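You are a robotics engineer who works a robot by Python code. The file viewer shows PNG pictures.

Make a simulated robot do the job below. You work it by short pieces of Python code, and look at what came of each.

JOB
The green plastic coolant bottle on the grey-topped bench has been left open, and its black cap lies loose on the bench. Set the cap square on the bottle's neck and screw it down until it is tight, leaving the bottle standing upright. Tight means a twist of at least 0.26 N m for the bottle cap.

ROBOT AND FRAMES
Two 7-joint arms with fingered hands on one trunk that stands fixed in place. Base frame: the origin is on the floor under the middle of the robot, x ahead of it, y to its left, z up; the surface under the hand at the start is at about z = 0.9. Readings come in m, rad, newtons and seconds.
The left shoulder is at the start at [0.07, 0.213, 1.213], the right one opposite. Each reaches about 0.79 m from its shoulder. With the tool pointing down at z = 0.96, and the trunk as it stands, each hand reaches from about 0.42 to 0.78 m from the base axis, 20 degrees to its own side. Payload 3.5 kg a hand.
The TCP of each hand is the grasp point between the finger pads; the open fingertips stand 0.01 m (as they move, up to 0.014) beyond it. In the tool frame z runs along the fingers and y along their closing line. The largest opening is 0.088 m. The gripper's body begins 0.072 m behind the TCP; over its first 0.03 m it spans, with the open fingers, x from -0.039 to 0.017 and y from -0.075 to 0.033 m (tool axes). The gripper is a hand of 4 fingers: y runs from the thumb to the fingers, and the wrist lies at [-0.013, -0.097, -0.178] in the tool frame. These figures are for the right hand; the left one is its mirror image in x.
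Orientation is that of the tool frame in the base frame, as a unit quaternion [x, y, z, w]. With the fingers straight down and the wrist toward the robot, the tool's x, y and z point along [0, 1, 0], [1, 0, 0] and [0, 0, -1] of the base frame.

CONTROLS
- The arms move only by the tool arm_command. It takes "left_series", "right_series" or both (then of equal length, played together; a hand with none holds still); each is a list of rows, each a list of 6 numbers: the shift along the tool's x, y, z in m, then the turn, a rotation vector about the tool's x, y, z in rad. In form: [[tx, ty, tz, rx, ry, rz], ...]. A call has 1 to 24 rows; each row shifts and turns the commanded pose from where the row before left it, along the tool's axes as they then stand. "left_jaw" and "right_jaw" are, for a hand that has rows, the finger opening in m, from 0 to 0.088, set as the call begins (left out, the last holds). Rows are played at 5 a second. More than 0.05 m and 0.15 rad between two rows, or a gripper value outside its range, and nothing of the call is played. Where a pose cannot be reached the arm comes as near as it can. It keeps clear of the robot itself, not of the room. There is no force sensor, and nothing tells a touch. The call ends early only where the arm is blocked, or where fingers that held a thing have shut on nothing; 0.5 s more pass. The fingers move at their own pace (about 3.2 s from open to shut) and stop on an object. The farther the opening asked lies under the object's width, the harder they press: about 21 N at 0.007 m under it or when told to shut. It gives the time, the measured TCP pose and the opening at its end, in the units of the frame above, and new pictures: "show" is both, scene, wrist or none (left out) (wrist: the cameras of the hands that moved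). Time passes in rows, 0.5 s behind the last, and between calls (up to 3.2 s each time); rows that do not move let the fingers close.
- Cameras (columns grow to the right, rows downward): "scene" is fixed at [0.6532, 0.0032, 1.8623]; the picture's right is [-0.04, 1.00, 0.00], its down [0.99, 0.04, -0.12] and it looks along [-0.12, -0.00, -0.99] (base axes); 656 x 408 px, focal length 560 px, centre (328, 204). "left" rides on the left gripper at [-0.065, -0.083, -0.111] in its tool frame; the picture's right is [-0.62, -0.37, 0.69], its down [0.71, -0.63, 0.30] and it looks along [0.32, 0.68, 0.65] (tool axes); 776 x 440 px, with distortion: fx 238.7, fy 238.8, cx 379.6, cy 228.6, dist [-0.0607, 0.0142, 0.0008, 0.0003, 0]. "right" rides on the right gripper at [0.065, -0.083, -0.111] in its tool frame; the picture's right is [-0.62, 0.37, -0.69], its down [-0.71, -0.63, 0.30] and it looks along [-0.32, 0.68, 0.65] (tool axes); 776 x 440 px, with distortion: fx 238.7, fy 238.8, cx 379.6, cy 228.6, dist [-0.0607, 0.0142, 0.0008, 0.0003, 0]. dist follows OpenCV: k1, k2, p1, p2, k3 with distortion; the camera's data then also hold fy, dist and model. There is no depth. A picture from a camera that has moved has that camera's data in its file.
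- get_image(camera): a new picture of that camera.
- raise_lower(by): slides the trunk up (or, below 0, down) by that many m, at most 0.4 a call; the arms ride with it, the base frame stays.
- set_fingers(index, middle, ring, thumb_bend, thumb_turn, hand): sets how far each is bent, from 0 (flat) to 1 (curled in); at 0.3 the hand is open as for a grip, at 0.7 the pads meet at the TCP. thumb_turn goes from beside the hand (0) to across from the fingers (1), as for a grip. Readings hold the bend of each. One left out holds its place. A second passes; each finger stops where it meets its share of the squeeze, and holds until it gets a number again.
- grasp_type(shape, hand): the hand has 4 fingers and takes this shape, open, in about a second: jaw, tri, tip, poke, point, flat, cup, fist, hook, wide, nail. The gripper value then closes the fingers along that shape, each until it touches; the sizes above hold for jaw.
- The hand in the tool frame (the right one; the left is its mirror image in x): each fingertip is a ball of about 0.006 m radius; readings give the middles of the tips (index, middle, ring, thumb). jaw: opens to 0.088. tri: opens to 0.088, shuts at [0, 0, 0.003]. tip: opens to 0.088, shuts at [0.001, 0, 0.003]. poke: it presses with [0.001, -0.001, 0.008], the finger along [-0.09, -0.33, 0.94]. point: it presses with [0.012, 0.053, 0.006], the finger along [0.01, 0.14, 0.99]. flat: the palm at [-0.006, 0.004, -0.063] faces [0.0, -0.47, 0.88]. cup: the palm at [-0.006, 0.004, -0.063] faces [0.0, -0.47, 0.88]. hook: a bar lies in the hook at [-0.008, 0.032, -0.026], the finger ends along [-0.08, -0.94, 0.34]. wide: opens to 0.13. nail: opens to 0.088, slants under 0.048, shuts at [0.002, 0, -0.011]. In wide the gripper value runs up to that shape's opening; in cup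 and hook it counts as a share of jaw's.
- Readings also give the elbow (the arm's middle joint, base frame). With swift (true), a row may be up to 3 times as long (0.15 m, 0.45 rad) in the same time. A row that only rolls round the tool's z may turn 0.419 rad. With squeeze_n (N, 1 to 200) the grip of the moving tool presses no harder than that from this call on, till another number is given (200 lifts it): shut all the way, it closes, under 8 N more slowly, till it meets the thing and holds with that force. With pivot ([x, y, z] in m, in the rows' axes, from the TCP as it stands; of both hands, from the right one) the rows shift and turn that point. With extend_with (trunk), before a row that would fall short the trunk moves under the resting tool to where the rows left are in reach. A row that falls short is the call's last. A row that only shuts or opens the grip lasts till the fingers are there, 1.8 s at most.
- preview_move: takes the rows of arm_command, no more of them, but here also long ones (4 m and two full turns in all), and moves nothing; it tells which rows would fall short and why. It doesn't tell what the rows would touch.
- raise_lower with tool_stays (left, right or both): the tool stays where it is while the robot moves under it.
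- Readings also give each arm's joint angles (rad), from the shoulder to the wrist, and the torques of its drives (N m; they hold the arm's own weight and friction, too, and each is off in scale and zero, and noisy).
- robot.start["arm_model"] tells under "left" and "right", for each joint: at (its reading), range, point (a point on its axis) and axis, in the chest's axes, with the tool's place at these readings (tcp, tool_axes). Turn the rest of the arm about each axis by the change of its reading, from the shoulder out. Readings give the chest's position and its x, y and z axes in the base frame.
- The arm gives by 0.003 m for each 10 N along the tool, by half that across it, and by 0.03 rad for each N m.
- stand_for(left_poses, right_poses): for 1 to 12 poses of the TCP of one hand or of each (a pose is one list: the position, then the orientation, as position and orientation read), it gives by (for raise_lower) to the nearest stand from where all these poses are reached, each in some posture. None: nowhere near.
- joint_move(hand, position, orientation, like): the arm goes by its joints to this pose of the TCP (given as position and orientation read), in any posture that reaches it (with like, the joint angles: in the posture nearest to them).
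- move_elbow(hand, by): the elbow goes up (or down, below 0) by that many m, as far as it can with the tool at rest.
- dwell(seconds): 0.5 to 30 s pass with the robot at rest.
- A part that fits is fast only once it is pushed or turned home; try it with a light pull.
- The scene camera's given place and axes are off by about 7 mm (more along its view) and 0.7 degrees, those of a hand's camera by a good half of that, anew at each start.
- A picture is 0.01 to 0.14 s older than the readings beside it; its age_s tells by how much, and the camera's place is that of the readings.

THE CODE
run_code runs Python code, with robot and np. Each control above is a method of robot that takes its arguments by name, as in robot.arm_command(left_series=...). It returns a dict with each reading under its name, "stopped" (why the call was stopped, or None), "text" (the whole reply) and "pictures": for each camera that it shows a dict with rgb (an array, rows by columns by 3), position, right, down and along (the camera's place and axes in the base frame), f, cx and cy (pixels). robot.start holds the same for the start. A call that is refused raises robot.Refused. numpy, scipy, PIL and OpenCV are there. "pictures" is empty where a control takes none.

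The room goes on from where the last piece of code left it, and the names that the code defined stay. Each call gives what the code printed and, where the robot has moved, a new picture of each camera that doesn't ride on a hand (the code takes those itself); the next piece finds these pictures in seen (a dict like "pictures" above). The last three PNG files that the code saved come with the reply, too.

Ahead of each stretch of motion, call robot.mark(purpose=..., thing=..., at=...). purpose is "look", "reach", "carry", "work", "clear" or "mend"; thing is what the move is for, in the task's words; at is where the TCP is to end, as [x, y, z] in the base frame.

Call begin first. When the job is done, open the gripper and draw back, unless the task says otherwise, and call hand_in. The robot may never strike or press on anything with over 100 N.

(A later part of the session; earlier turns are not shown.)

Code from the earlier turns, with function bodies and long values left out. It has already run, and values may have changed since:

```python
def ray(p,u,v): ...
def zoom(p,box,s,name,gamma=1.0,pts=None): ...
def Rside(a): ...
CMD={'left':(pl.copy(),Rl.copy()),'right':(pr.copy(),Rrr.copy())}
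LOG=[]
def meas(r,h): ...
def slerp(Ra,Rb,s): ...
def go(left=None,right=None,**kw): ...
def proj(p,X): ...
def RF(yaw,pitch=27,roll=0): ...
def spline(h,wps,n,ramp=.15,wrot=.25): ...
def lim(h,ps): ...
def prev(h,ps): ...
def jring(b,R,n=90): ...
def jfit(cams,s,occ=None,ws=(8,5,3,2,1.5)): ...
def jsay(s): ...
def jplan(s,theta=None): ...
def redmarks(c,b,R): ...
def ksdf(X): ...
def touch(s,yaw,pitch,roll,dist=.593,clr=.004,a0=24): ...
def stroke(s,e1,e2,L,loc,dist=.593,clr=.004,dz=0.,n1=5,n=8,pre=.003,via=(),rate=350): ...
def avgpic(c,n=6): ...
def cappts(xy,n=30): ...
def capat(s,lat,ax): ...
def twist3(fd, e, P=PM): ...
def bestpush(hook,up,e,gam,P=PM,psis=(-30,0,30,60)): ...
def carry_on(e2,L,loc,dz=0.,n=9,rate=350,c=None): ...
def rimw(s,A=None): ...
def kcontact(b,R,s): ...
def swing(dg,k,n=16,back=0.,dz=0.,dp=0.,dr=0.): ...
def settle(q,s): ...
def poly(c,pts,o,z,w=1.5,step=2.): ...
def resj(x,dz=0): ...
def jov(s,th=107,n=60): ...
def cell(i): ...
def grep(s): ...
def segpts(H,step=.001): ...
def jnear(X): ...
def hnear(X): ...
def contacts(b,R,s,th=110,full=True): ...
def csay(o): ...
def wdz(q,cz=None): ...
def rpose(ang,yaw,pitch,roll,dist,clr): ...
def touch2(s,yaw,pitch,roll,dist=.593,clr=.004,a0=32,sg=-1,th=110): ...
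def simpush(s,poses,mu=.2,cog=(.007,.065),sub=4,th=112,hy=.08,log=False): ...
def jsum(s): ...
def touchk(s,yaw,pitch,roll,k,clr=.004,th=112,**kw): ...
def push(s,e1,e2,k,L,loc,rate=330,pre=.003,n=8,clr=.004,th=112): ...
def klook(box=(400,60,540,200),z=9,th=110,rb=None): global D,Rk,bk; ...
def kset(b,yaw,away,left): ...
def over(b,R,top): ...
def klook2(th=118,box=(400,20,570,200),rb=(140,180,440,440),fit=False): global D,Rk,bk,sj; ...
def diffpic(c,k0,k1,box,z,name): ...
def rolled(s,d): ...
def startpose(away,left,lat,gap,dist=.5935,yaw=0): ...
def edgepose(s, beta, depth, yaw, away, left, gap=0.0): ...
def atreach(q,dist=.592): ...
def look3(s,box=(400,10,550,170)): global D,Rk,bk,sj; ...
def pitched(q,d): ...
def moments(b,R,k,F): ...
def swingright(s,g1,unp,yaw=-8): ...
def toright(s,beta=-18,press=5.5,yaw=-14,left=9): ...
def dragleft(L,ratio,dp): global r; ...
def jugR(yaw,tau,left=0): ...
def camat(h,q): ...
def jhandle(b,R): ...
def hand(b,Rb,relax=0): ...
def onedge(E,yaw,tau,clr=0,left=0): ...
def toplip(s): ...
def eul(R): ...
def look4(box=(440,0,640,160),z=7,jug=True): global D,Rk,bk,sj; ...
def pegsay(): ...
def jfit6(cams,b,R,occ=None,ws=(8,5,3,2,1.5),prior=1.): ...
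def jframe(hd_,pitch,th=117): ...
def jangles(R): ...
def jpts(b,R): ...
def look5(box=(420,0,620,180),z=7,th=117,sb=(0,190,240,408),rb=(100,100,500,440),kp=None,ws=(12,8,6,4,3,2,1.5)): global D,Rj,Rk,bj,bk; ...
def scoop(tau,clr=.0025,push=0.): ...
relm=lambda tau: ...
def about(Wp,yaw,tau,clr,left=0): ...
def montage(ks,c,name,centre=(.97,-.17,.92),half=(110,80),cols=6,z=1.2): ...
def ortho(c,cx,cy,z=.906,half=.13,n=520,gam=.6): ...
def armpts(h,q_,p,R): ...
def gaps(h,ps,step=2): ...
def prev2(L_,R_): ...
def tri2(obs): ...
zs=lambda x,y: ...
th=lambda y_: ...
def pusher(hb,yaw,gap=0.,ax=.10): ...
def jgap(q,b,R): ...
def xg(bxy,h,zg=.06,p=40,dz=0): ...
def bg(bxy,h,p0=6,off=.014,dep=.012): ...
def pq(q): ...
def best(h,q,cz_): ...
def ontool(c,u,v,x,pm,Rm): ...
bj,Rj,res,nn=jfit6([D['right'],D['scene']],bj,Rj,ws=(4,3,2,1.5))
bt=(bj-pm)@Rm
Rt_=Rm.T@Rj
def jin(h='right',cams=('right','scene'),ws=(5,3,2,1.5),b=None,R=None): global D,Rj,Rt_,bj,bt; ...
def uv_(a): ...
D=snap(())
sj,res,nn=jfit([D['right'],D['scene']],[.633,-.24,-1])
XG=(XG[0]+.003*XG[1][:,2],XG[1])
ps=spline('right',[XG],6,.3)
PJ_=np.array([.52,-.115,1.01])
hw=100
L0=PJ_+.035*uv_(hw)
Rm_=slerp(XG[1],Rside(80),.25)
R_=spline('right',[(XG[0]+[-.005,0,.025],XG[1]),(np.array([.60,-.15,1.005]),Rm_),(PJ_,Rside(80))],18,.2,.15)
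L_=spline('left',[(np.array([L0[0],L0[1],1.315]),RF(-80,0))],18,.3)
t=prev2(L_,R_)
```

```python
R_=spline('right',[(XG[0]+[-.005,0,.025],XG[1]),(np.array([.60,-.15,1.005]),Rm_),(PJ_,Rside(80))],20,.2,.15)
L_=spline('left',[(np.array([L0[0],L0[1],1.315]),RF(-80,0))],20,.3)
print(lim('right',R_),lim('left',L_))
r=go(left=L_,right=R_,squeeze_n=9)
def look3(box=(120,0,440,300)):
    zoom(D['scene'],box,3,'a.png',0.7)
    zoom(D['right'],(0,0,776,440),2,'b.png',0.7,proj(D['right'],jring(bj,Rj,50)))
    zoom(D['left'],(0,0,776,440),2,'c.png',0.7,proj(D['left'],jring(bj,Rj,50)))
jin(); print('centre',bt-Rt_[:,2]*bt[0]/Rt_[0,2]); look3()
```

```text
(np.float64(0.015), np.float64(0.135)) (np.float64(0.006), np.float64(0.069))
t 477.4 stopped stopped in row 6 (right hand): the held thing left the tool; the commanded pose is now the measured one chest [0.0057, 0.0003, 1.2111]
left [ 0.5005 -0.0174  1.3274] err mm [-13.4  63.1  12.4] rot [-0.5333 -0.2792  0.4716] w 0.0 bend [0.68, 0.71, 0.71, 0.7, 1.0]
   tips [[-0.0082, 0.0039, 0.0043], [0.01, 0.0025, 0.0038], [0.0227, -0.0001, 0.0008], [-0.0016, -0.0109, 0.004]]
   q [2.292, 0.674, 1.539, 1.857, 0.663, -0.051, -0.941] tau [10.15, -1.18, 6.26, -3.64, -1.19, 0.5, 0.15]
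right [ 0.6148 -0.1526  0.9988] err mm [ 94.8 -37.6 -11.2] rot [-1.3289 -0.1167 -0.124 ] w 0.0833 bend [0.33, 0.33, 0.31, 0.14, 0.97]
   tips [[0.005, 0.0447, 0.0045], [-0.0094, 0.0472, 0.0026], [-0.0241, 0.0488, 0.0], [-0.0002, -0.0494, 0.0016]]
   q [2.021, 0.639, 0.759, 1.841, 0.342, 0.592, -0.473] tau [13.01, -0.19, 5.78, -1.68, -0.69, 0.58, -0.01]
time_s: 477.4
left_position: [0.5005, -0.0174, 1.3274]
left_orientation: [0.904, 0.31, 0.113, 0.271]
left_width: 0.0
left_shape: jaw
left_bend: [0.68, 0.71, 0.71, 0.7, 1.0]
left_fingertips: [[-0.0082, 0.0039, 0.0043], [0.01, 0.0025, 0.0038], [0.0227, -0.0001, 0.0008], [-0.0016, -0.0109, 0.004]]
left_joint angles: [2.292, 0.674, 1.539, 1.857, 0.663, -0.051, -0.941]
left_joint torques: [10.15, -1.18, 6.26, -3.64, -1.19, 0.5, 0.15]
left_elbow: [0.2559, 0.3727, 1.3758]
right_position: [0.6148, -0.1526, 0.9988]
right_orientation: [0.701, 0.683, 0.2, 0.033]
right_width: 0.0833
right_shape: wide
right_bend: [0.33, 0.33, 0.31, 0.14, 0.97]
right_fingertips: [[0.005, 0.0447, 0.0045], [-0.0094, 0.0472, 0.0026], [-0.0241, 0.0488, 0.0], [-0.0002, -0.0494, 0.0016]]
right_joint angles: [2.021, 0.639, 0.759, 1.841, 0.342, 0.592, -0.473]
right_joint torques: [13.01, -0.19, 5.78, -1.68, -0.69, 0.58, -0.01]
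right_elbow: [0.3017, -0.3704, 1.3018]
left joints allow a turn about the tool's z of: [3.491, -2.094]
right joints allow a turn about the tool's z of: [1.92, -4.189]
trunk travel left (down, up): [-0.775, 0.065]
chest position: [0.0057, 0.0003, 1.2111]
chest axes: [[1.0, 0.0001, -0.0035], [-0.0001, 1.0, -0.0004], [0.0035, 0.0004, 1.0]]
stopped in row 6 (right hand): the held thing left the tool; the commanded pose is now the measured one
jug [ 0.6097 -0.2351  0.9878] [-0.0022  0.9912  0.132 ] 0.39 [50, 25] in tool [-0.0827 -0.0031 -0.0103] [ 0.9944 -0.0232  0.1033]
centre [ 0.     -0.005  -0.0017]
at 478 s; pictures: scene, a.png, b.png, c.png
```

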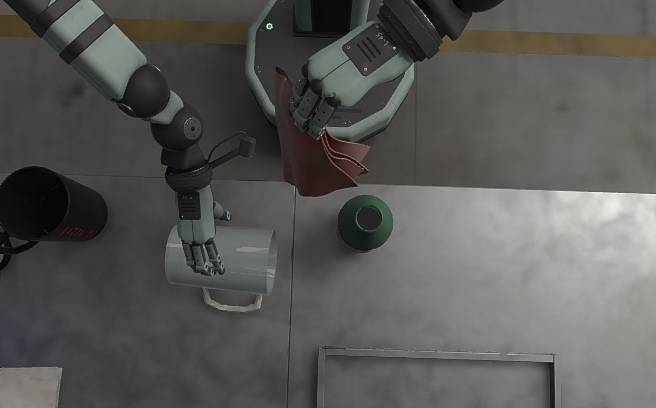

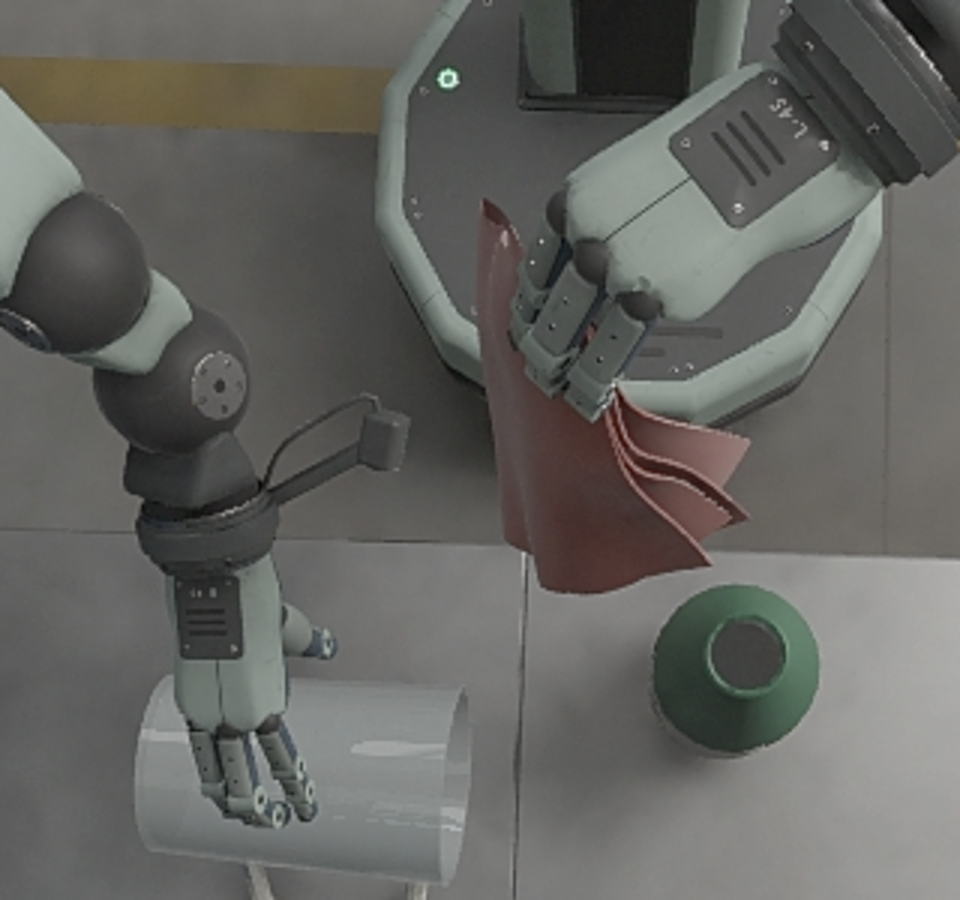

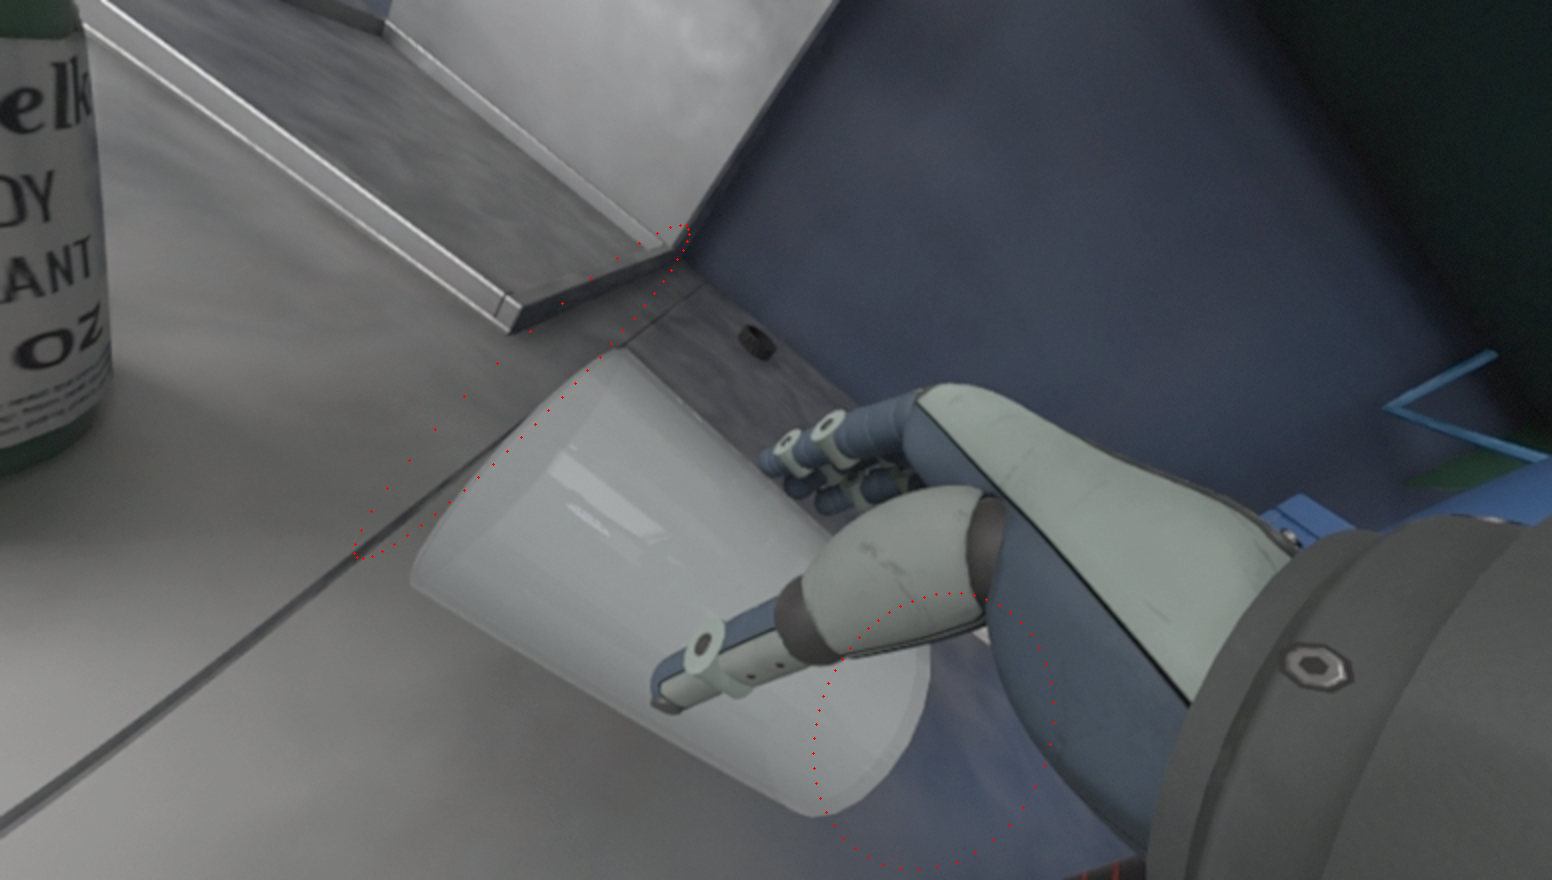

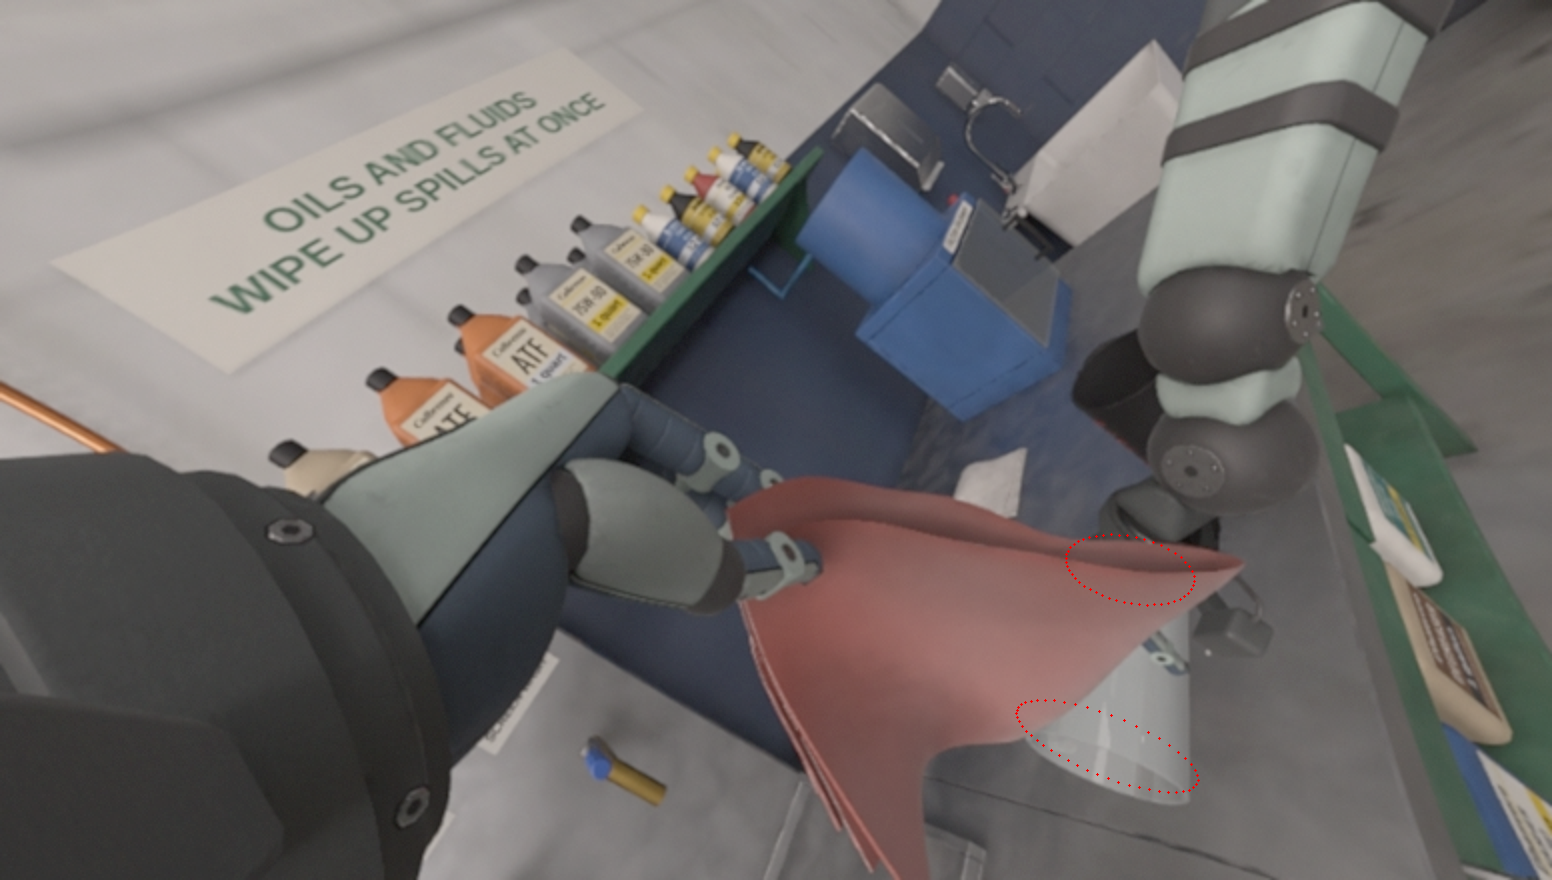

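```python
for h in ('left','right'): CMD[h]=meas(LOG[-1],h)
sj,res,nn=jfit([D['right'],D['scene']],[.635,-.238,-2.5]); print(sj,res,nn,jsay(sj))
SHOW=['right']
XG=xg(sj[:2],90+sj[2],.076,20,-.001); XG=(XG[0]-.004*XG[1][:,2],XG[1])
up_=(XG[0]-.045*XG[1][:,2],XG[1])
robot.mark(purpose='mend',thing='clear jug, to fetch the cap with it',at=list(map(float,XG[0])))
ps=spline('right',[up_],7,.3); r=go(right=ps,right_jaw=.125)
if r['right_width']>.118:
    ps=spline('right',[XG],5,.3); r=go(right=ps)
    r=go(right=[XG],right_jaw=.075,squeeze_n=10)
    ps=spline('right',[(XG[0]+[0,0,.003],XG[1])],6,.3); r=go(right=ps)
    jin(b=jplan(sj,117)[0],R=jplan(sj,117)[1]); print('centre',bt-Rt_[:,2]*bt[0]/Rt_[0,2])
    zoom(D['right'],(0,0,776,440),2,'b.png',0.7,proj(D['right'],jring(bj,Rj,50)))
```

```text
[ 0.6327 -0.2371 -3.9024] 0.51 [123, 62] ('base', array([ 0.6327, -0.2371]), 'gam -3.9', 'mouth', array([ 0.6436, -0.0775]), 'near rim', array([ 0.5894, -0.0739]))
t 479.9 stopped None chest [0.0056, -0.0001, 1.2111]
right [ 0.6218 -0.1639  0.9951] err mm [ 0.4 -1.8 -0.1] rot [-0.0019 -0.0008 -0.0039] w 0.1247 bend [0.15, 0.17, 0.14, 0.0, 1.0]
   tips [[0.005, 0.0684, -0.0099], [-0.0096, 0.0686, -0.0087], [-0.0228, 0.0687, -0.0121], [-0.0001, -0.068, -0.0105]]
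   q [2.028, 0.49, 0.782, 1.796, 0.625, 0.681, -0.319] tau [13.94, 0.37, 5.19, -2.38, -0.4, 0.6, -0.02]
t 481.5 stopped None chest [0.0055, -0.0001, 1.2111]
right [ 0.6381 -0.1614  0.9522] err mm [ 1.2 -0.  -0.8] rot [-0.0019 -0.0008 -0.0039] w 0.1248 bend [0.15, 0.17, 0.14, 0.0, 1.0]
   tips [[0.005, 0.0684, -0.0099], [-0.0096, 0.0686, -0.0087], [-0.0228, 0.0687, -0.0121], [-0.0001, -0.068, -0.0105]]
   q [1.918, 0.438, 0.735, 1.681, 0.499, 0.698, -0.374] tau [14.52, 0.37, 4.98, -1.97, -0.42, 0.59, -0.01]
t 483.1 stopped None chest [0.0039, 0.0008, 1.2112]
right [ 0.6374 -0.1632  0.9546] err mm [ 0.5 -1.8  1.6] rot [ 0.0003 -0.0096 -0.0022] w 0.1 bend [0.28, 0.27, 0.28, 0.06, 0.98]
   tips [[0.0052, 0.0532, -0.0011], [-0.0096, 0.0534, 0.0002], [-0.0228, 0.0523, -0.0019], [0.0, -0.0563, -0.0023]]
   q [1.922, 0.438, 0.735, 1.681, 0.497, 0.702, -0.375] tau [11.91, 0.25, 3.91, -0.83, -0.21, -0.22, -0.04]
t 484.7 stopped None chest [0.0044, 0.001, 1.2112]
right [ 0.6384 -0.1628  0.9558] err mm [ 1.5 -1.4 -0.2] rot [ 0.0004 -0.0068 -0.0021] w 0.0984 bend [0.28, 0.28, 0.28, 0.11, 0.97]
   tips [[0.0048, 0.0547, 0.0003], [-0.0096, 0.0534, 0.0002], [-0.0231, 0.0534, -0.0011], [0.001, -0.0561, -0.0016]]
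   q [1.927, 0.442, 0.735, 1.688, 0.501, 0.7, -0.374] tau [12.69, 0.27, 4.47, -1.25, -0.01, 0.13, -0.01]
jug [ 0.6317 -0.236   0.9464] [0.0608 0.9972 0.044 ] 0.63 [137, 80] in tool [-0.0739 -0.0036  0.0053] [ 1.     -0.008  -0.0042]
centre [ 0.     -0.0042  0.005 ]
at 485 s; pictures: scene, b.png
```

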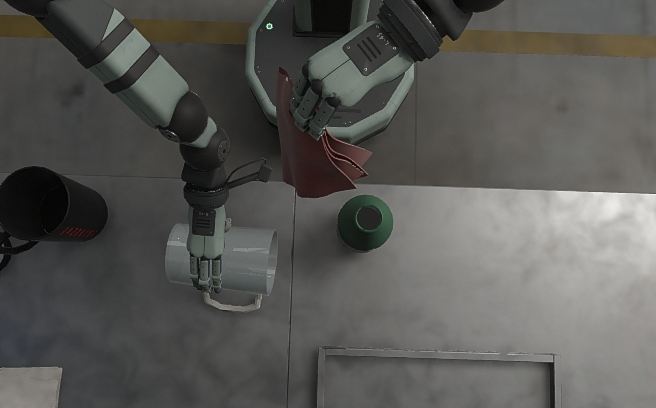

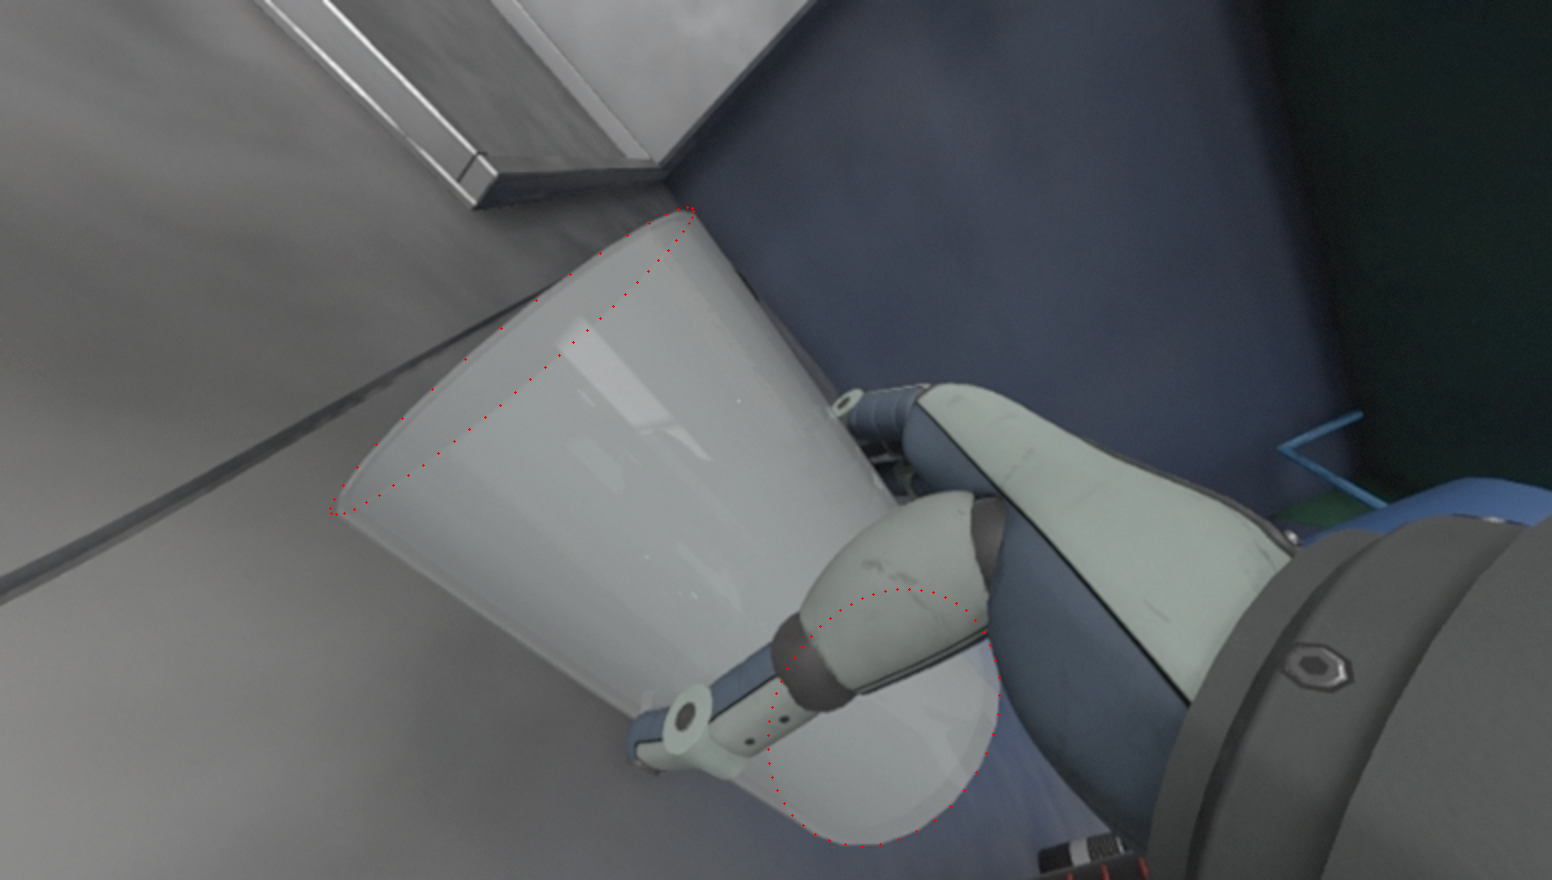

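```python
ps=[(XG[0]+[0,0,.003+d],XG[1]) for d in (.0005,.001,.0017,.0025,.0033,.004,.005,.006,.008,.011,.014,.016)]
r=go(right=ps); jin(b=bj+[0,0,.01],R=Rj); print('centre',bt-Rt_[:,2]*bt[0]/Rt_[0,2])
zoom(D['right'],(0,0,776,440),2,'b.png',0.7,proj(D['right'],jring(bj,Rj,50)))
```

```text
t 487.5 stopped None chest [0.003, -0.0003, 1.2115]
right [ 0.6375 -0.1607  0.9701] err mm [ 0.6  0.7 -1.9] rot [-0.0019 -0.0008 -0.0039] w 0.0982 bend [0.3, 0.28, 0.29, 0.06, 0.97]
   tips [[0.0056, 0.0525, -0.0001], [-0.0087, 0.0527, 0.0022], [-0.0233, 0.0513, 0.0002], [0.0, -0.057, -0.0022]]
   q [1.965, 0.45, 0.749, 1.709, 0.539, 0.677, -0.356] tau [14.65, 0.44, 5.4, -2.98, -0.57, 0.73, -0.02]
jug [ 0.6301 -0.2375  0.9617] [0.0717 0.9973 0.0149] 0.42 [123, 77] in tool [-0.0774 -0.0036  0.0044] [ 0.9997 -0.0088  0.0235]
centre [ 0.     -0.0043  0.0062]
at 488 s; pictures: scene, b.png
```

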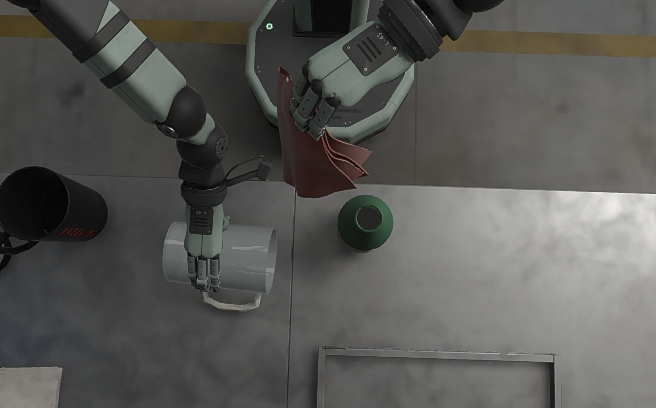

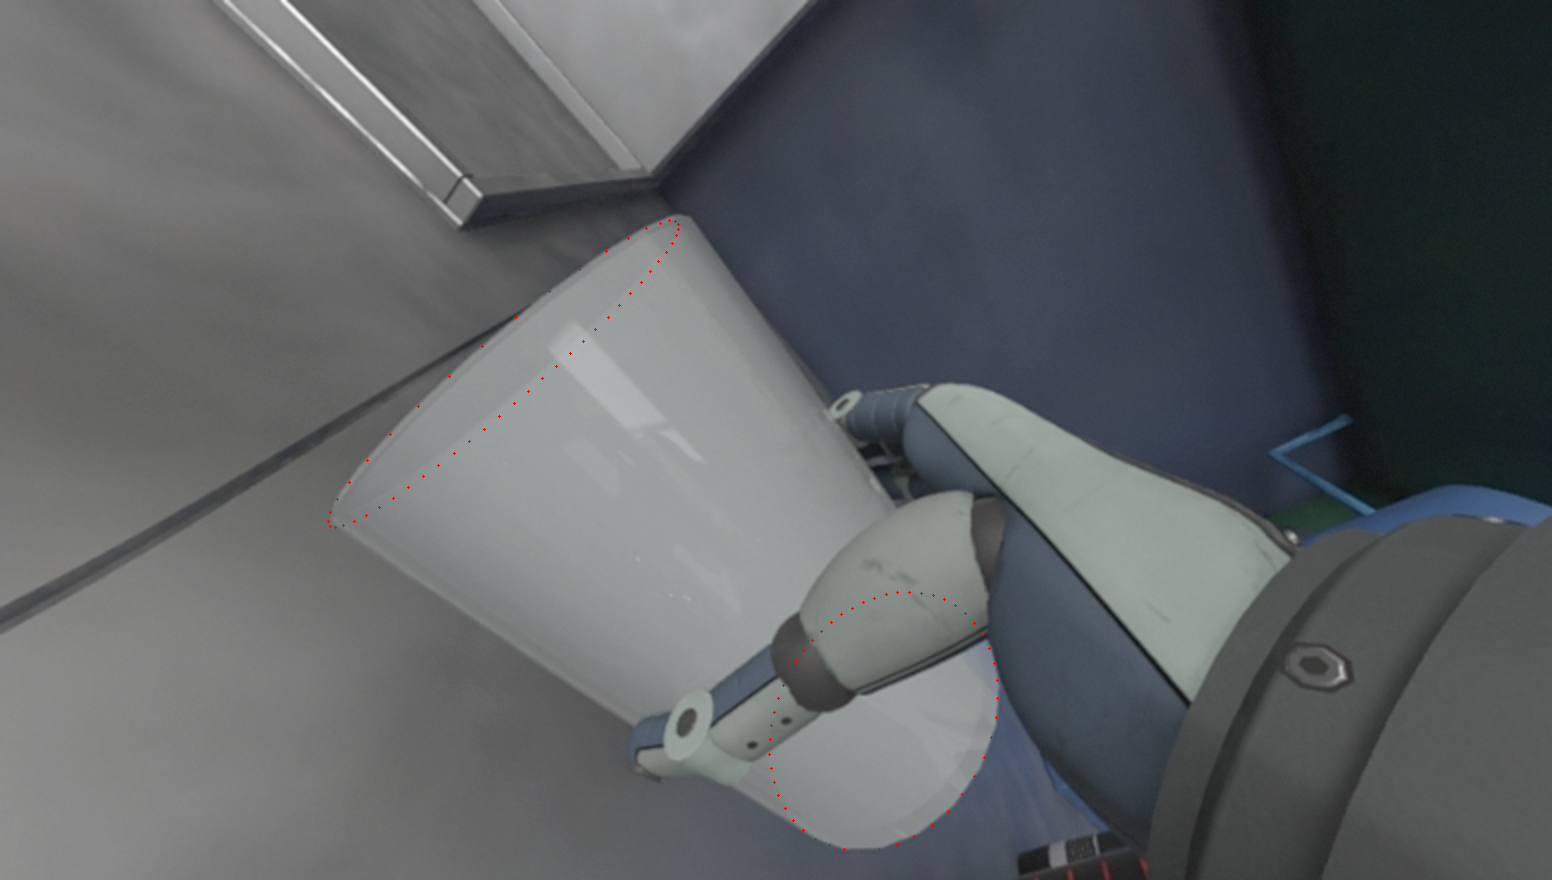

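```python
SHOW=['left','right']
PJ_=np.array([.53,-.115,.987]); hw=100; L0=PJ_+.035*uv_(hw)
R_=spline('right',[(np.array([.61,-.152,1.0]),slerp(XG[1],Rside(80),.25)),(np.array([.565,-.132,1.012]),slerp(XG[1],Rside(80),.65)),(PJ_,Rside(80))],18,.2,.25)
L_=spline('left',[(np.array([L0[0],L0[1],1.29]),RF(-80,0))],18,.3)
print(lim('right',R_),lim('left',L_),gaps('right',R_),min(jring(p+R@bt,R@Rt_)[:,2].min() for p,R in R_)); t=prev2(L_,R_); print(t[:30])
if t.startswith('every'):
    robot.mark(purpose='mend',thing='clear jug and rag, to fetch the cap with them',at=list(map(float,PJ_)))
    r=go(left=L_,right=R_)
    jin(); print('centre',bt-Rt_[:,2]*bt[0]/Rt_[0,2]); look3()
```

```text
(np.float64(0.011), np.float64(0.108)) (np.float64(0.006), np.float64(0.061)) ('bottle 0.106 black 0.116 table 0.044 ikerr -0.000', array([ 1.34,  0.92,  0.86,  1.75, -0.88,  0.01, -0.28])) 0.9084200839249967
every row is in reach
left fin
t 492.2 stopped None chest [0.0046, -0.0018, 1.2124]
left [ 0.5245 -0.0826  1.289 ] err mm [ 0.6 -2.1 -1. ] rot [ 0.0022 -0.0018 -0.0043] w 0.0 bend [0.69, 0.71, 0.71, 0.7, 1.0]
   tips [[-0.0076, 0.0028, 0.0036], [0.01, 0.0025, 0.0038], [0.0227, -0.0001, 0.0008], [-0.0016, -0.0109, 0.004]]
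   q [2.372, -0.07, 1.079, 0.805, 0.726, -1.164, -1.407] tau [11.99, 3.75, 3.54, -4.76, -0.59, 0.13, 0.06]
right [ 0.5302 -0.1175  0.9855] err mm [ 0.2 -2.5 -1.5] rot [ 0.0002  0.002  -0.0037] w 0.0982 bend [0.3, 0.29, 0.3, 0.02, 0.97]
   tips [[0.0038, 0.0514, -0.0005], [-0.0094, 0.0524, 0.001], [-0.0233, 0.0513, 0.0002], [0.0009, -0.0568, -0.0029]]
   q [1.344, 0.909, 0.838, 1.742, -0.894, 0.009, -0.274] tau [11.04, 2.33, 5.6, 0.89, -1.61, -0.23, 0.0]
jug [ 0.5261 -0.1137  0.9084] [0.009  0.0288 0.9995] 0.39 [46, 70] in tool [-0.0771 -0.0046  0.003 ] [0.9996 0.0018 0.0297]
centre [ 0.     -0.0044  0.0053]
at 492 s; pictures: scene, a.png, b.png, c.png
```

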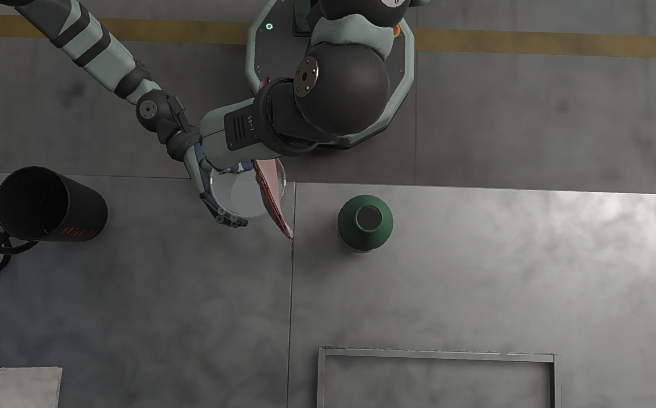

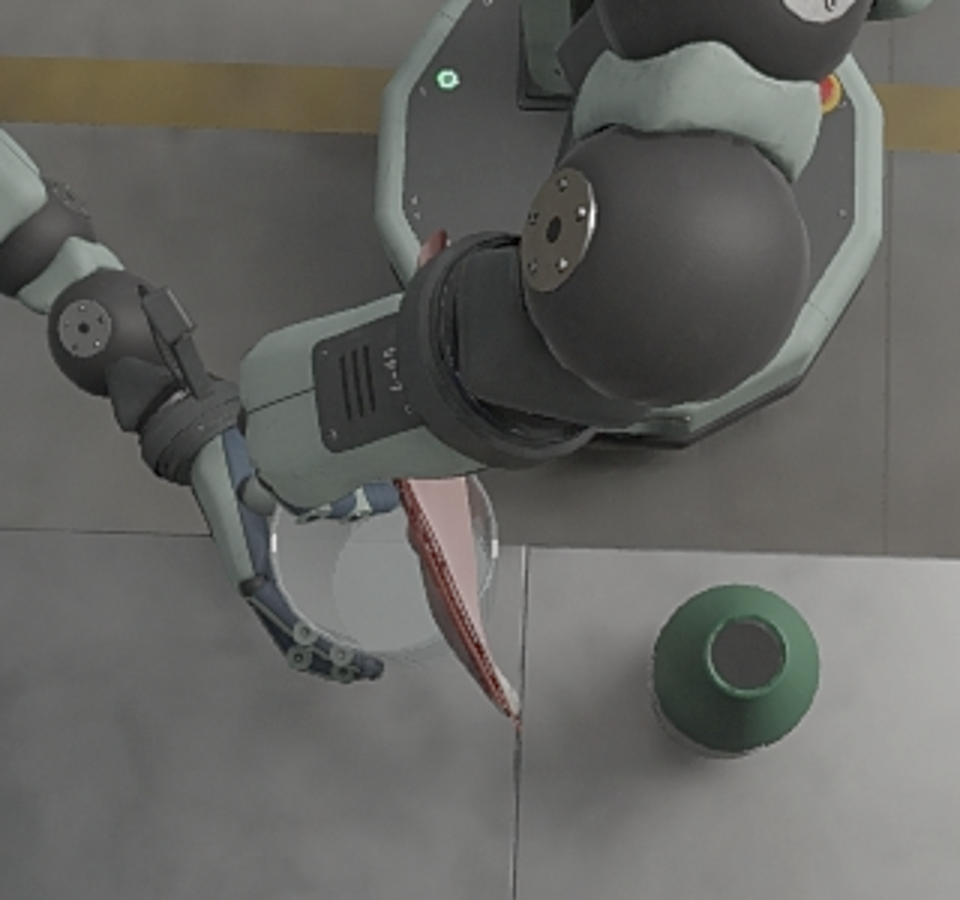

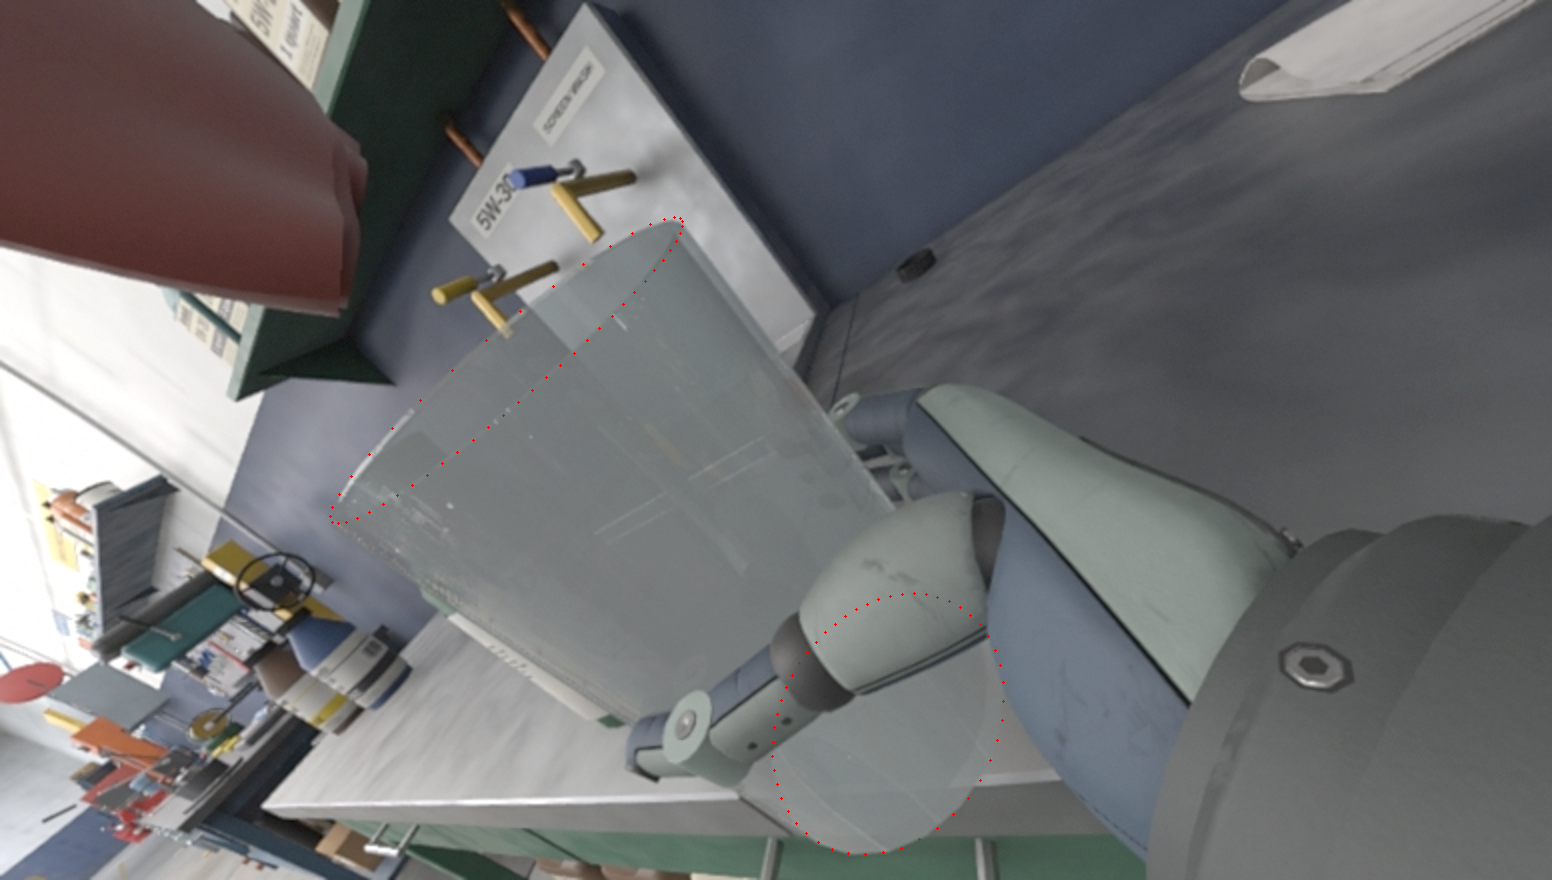

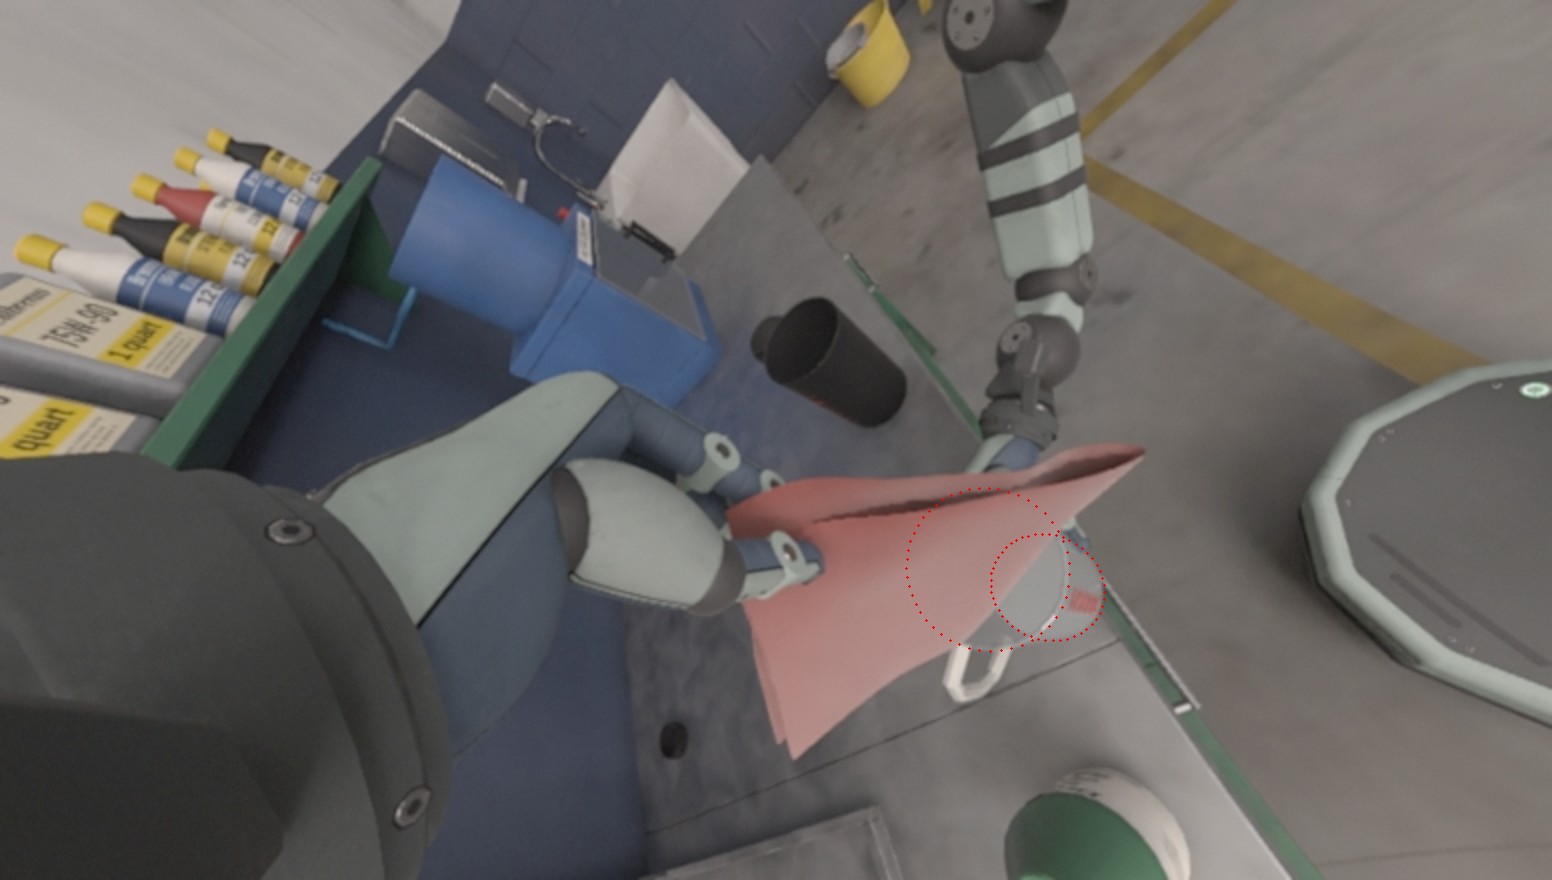

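```python
sc=lambda u,v,box=(120,0,440,300),s=3:(box[0]+u/s,box[1]+v/s)
print(tri2([(D['left'],(795/2,757/2)),(D['scene'],sc(518,718))]))
print(tri2([(D['left'],(1143/2,448/2)),(D['scene'],sc(443,232))]))
def onplane(c,u,v,p0,n):
    o,w=ray(c,u,v); return o+w*((p0-o)@n)/(w@n)
for uv in ((335,313),(358,240),(365,160),(320,105),(0,245),(225,0)):
    print(uv,onplane(D['right'],uv[0]/2,uv[1]/2,np.array([.524,-.08,1.2]),uv_(100)))
for pt in (-10,-20,-30):
    for d in ([0,0,-.02],[-.02,.02,-.02],[-.03,.04,-.02]):
        print(pt,d,prev('left',[(CMD['left'][0]+d,RF(-80,pt))])[:60])
```

```text
(array([ 0.6175, -0.0327,  1.2007]), [np.float64(0.4), np.float64(0.4)])
(array([ 0.4228, -0.0712,  1.2113]), [np.float64(0.3), np.float64(0.3)])
(335, 313) [ 0.5193 -0.0808  1.11  ]
(358, 240) [ 0.5459 -0.0761  1.1294]
(365, 160) [ 0.5774 -0.0706  1.1583]
(320, 105) [ 0.5807 -0.07    1.1793]
(0, 245) [ 0.4817 -0.0875  1.1344]
(225, 0) [ 0.5833 -0.0695  1.214 ]
-10 [0, 0, -0.02] every row is in reach

-10 [-0.02, 0.02, -0.02] every row is in reach

-10 [-0.03, 0.04, -0.02] every row is in reach

-20 [0, 0, -0.02] left hand would fall short: row 1 (row 1: the arm would meet
-20 [-0.02, 0.02, -0.02] every row is in reach

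-20 [-0.03, 0.04, -0.02] every row is in reach

-30 [0, 0, -0.02] left hand would fall short: row 1 (row 1: the arm would meet
-30 [-0.02, 0.02, -0.02] left hand would fall short: row 1 (row 1: the arm would meet
-30 [-0.03, 0.04, -0.02] every row is in reach
at 492 s; pictures: scene
```

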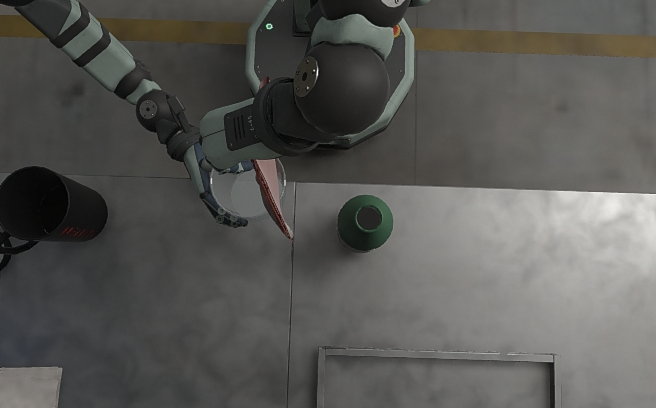

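```python
PJ_=np.array([.51,-.078,.987])
R_=spline('right',[(PJ_,Rside(80))],7,.3); L_=spline('left',[(np.array([.503,-.06,1.272]),RF(-80,-20))],7,.3)
t=prev2(L_,R_); print(t[:100])
if t.startswith('every'):
    r=go(left=L_,right=R_)
    jin(); print('centre',bt-Rt_[:,2]*bt[0]/Rt_[0,2]); look3()
```

```text
every row is in reach
left fingertips at the last pose, as now bent (base frame): [[0.495, -0.064, 1
t 495.7 stopped None chest [0.0042, -0.0029, 1.2115]
left [ 0.5017 -0.0608  1.2713] err mm [-1.3 -0.8 -0.7] rot [ 0.0022 -0.0021 -0.0001] w 0.0 bend [0.7, 0.71, 0.71, 0.7, 1.0]
   tips [[-0.0076, 0.0028, 0.0036], [0.01, 0.0025, 0.0038], [0.0227, -0.0001, 0.0008], [-0.0022, -0.0123, 0.0043]]
   q [2.496, -0.216, 0.607, 0.852, -0.03, -1.428, -0.778] tau [11.38, 4.86, 1.79, -5.87, -0.2, 0.13, 0.09]
right [ 0.5099 -0.078   0.9853] err mm [-0.1  0.  -1.7] rot [ 0.0003  0.004  -0.0017] w 0.0979 bend [0.3, 0.29, 0.3, 0.03, 0.97]
   tips [[0.0048, 0.0522, 0.0004], [-0.01, 0.0515, 0.0014], [-0.0233, 0.0513, 0.0002], [-0.0003, -0.0575, -0.0025]]
   q [1.309, 0.862, 0.862, 1.841, -0.906, 0.113, -0.384] tau [10.5, 1.62, 5.81, 1.11, -1.55, -0.21, 0.03]
jug [ 0.5069 -0.0755  0.9082] [0.005  0.0403 0.9992] 0.42 [49, 90] in tool [-0.0772 -0.0031  0.002 ] [ 0.9992 -0.0061  0.0402]
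centre [ 0.     -0.0036  0.0051]
at 496 s; pictures: scene, a.png, b.png, c.png
```

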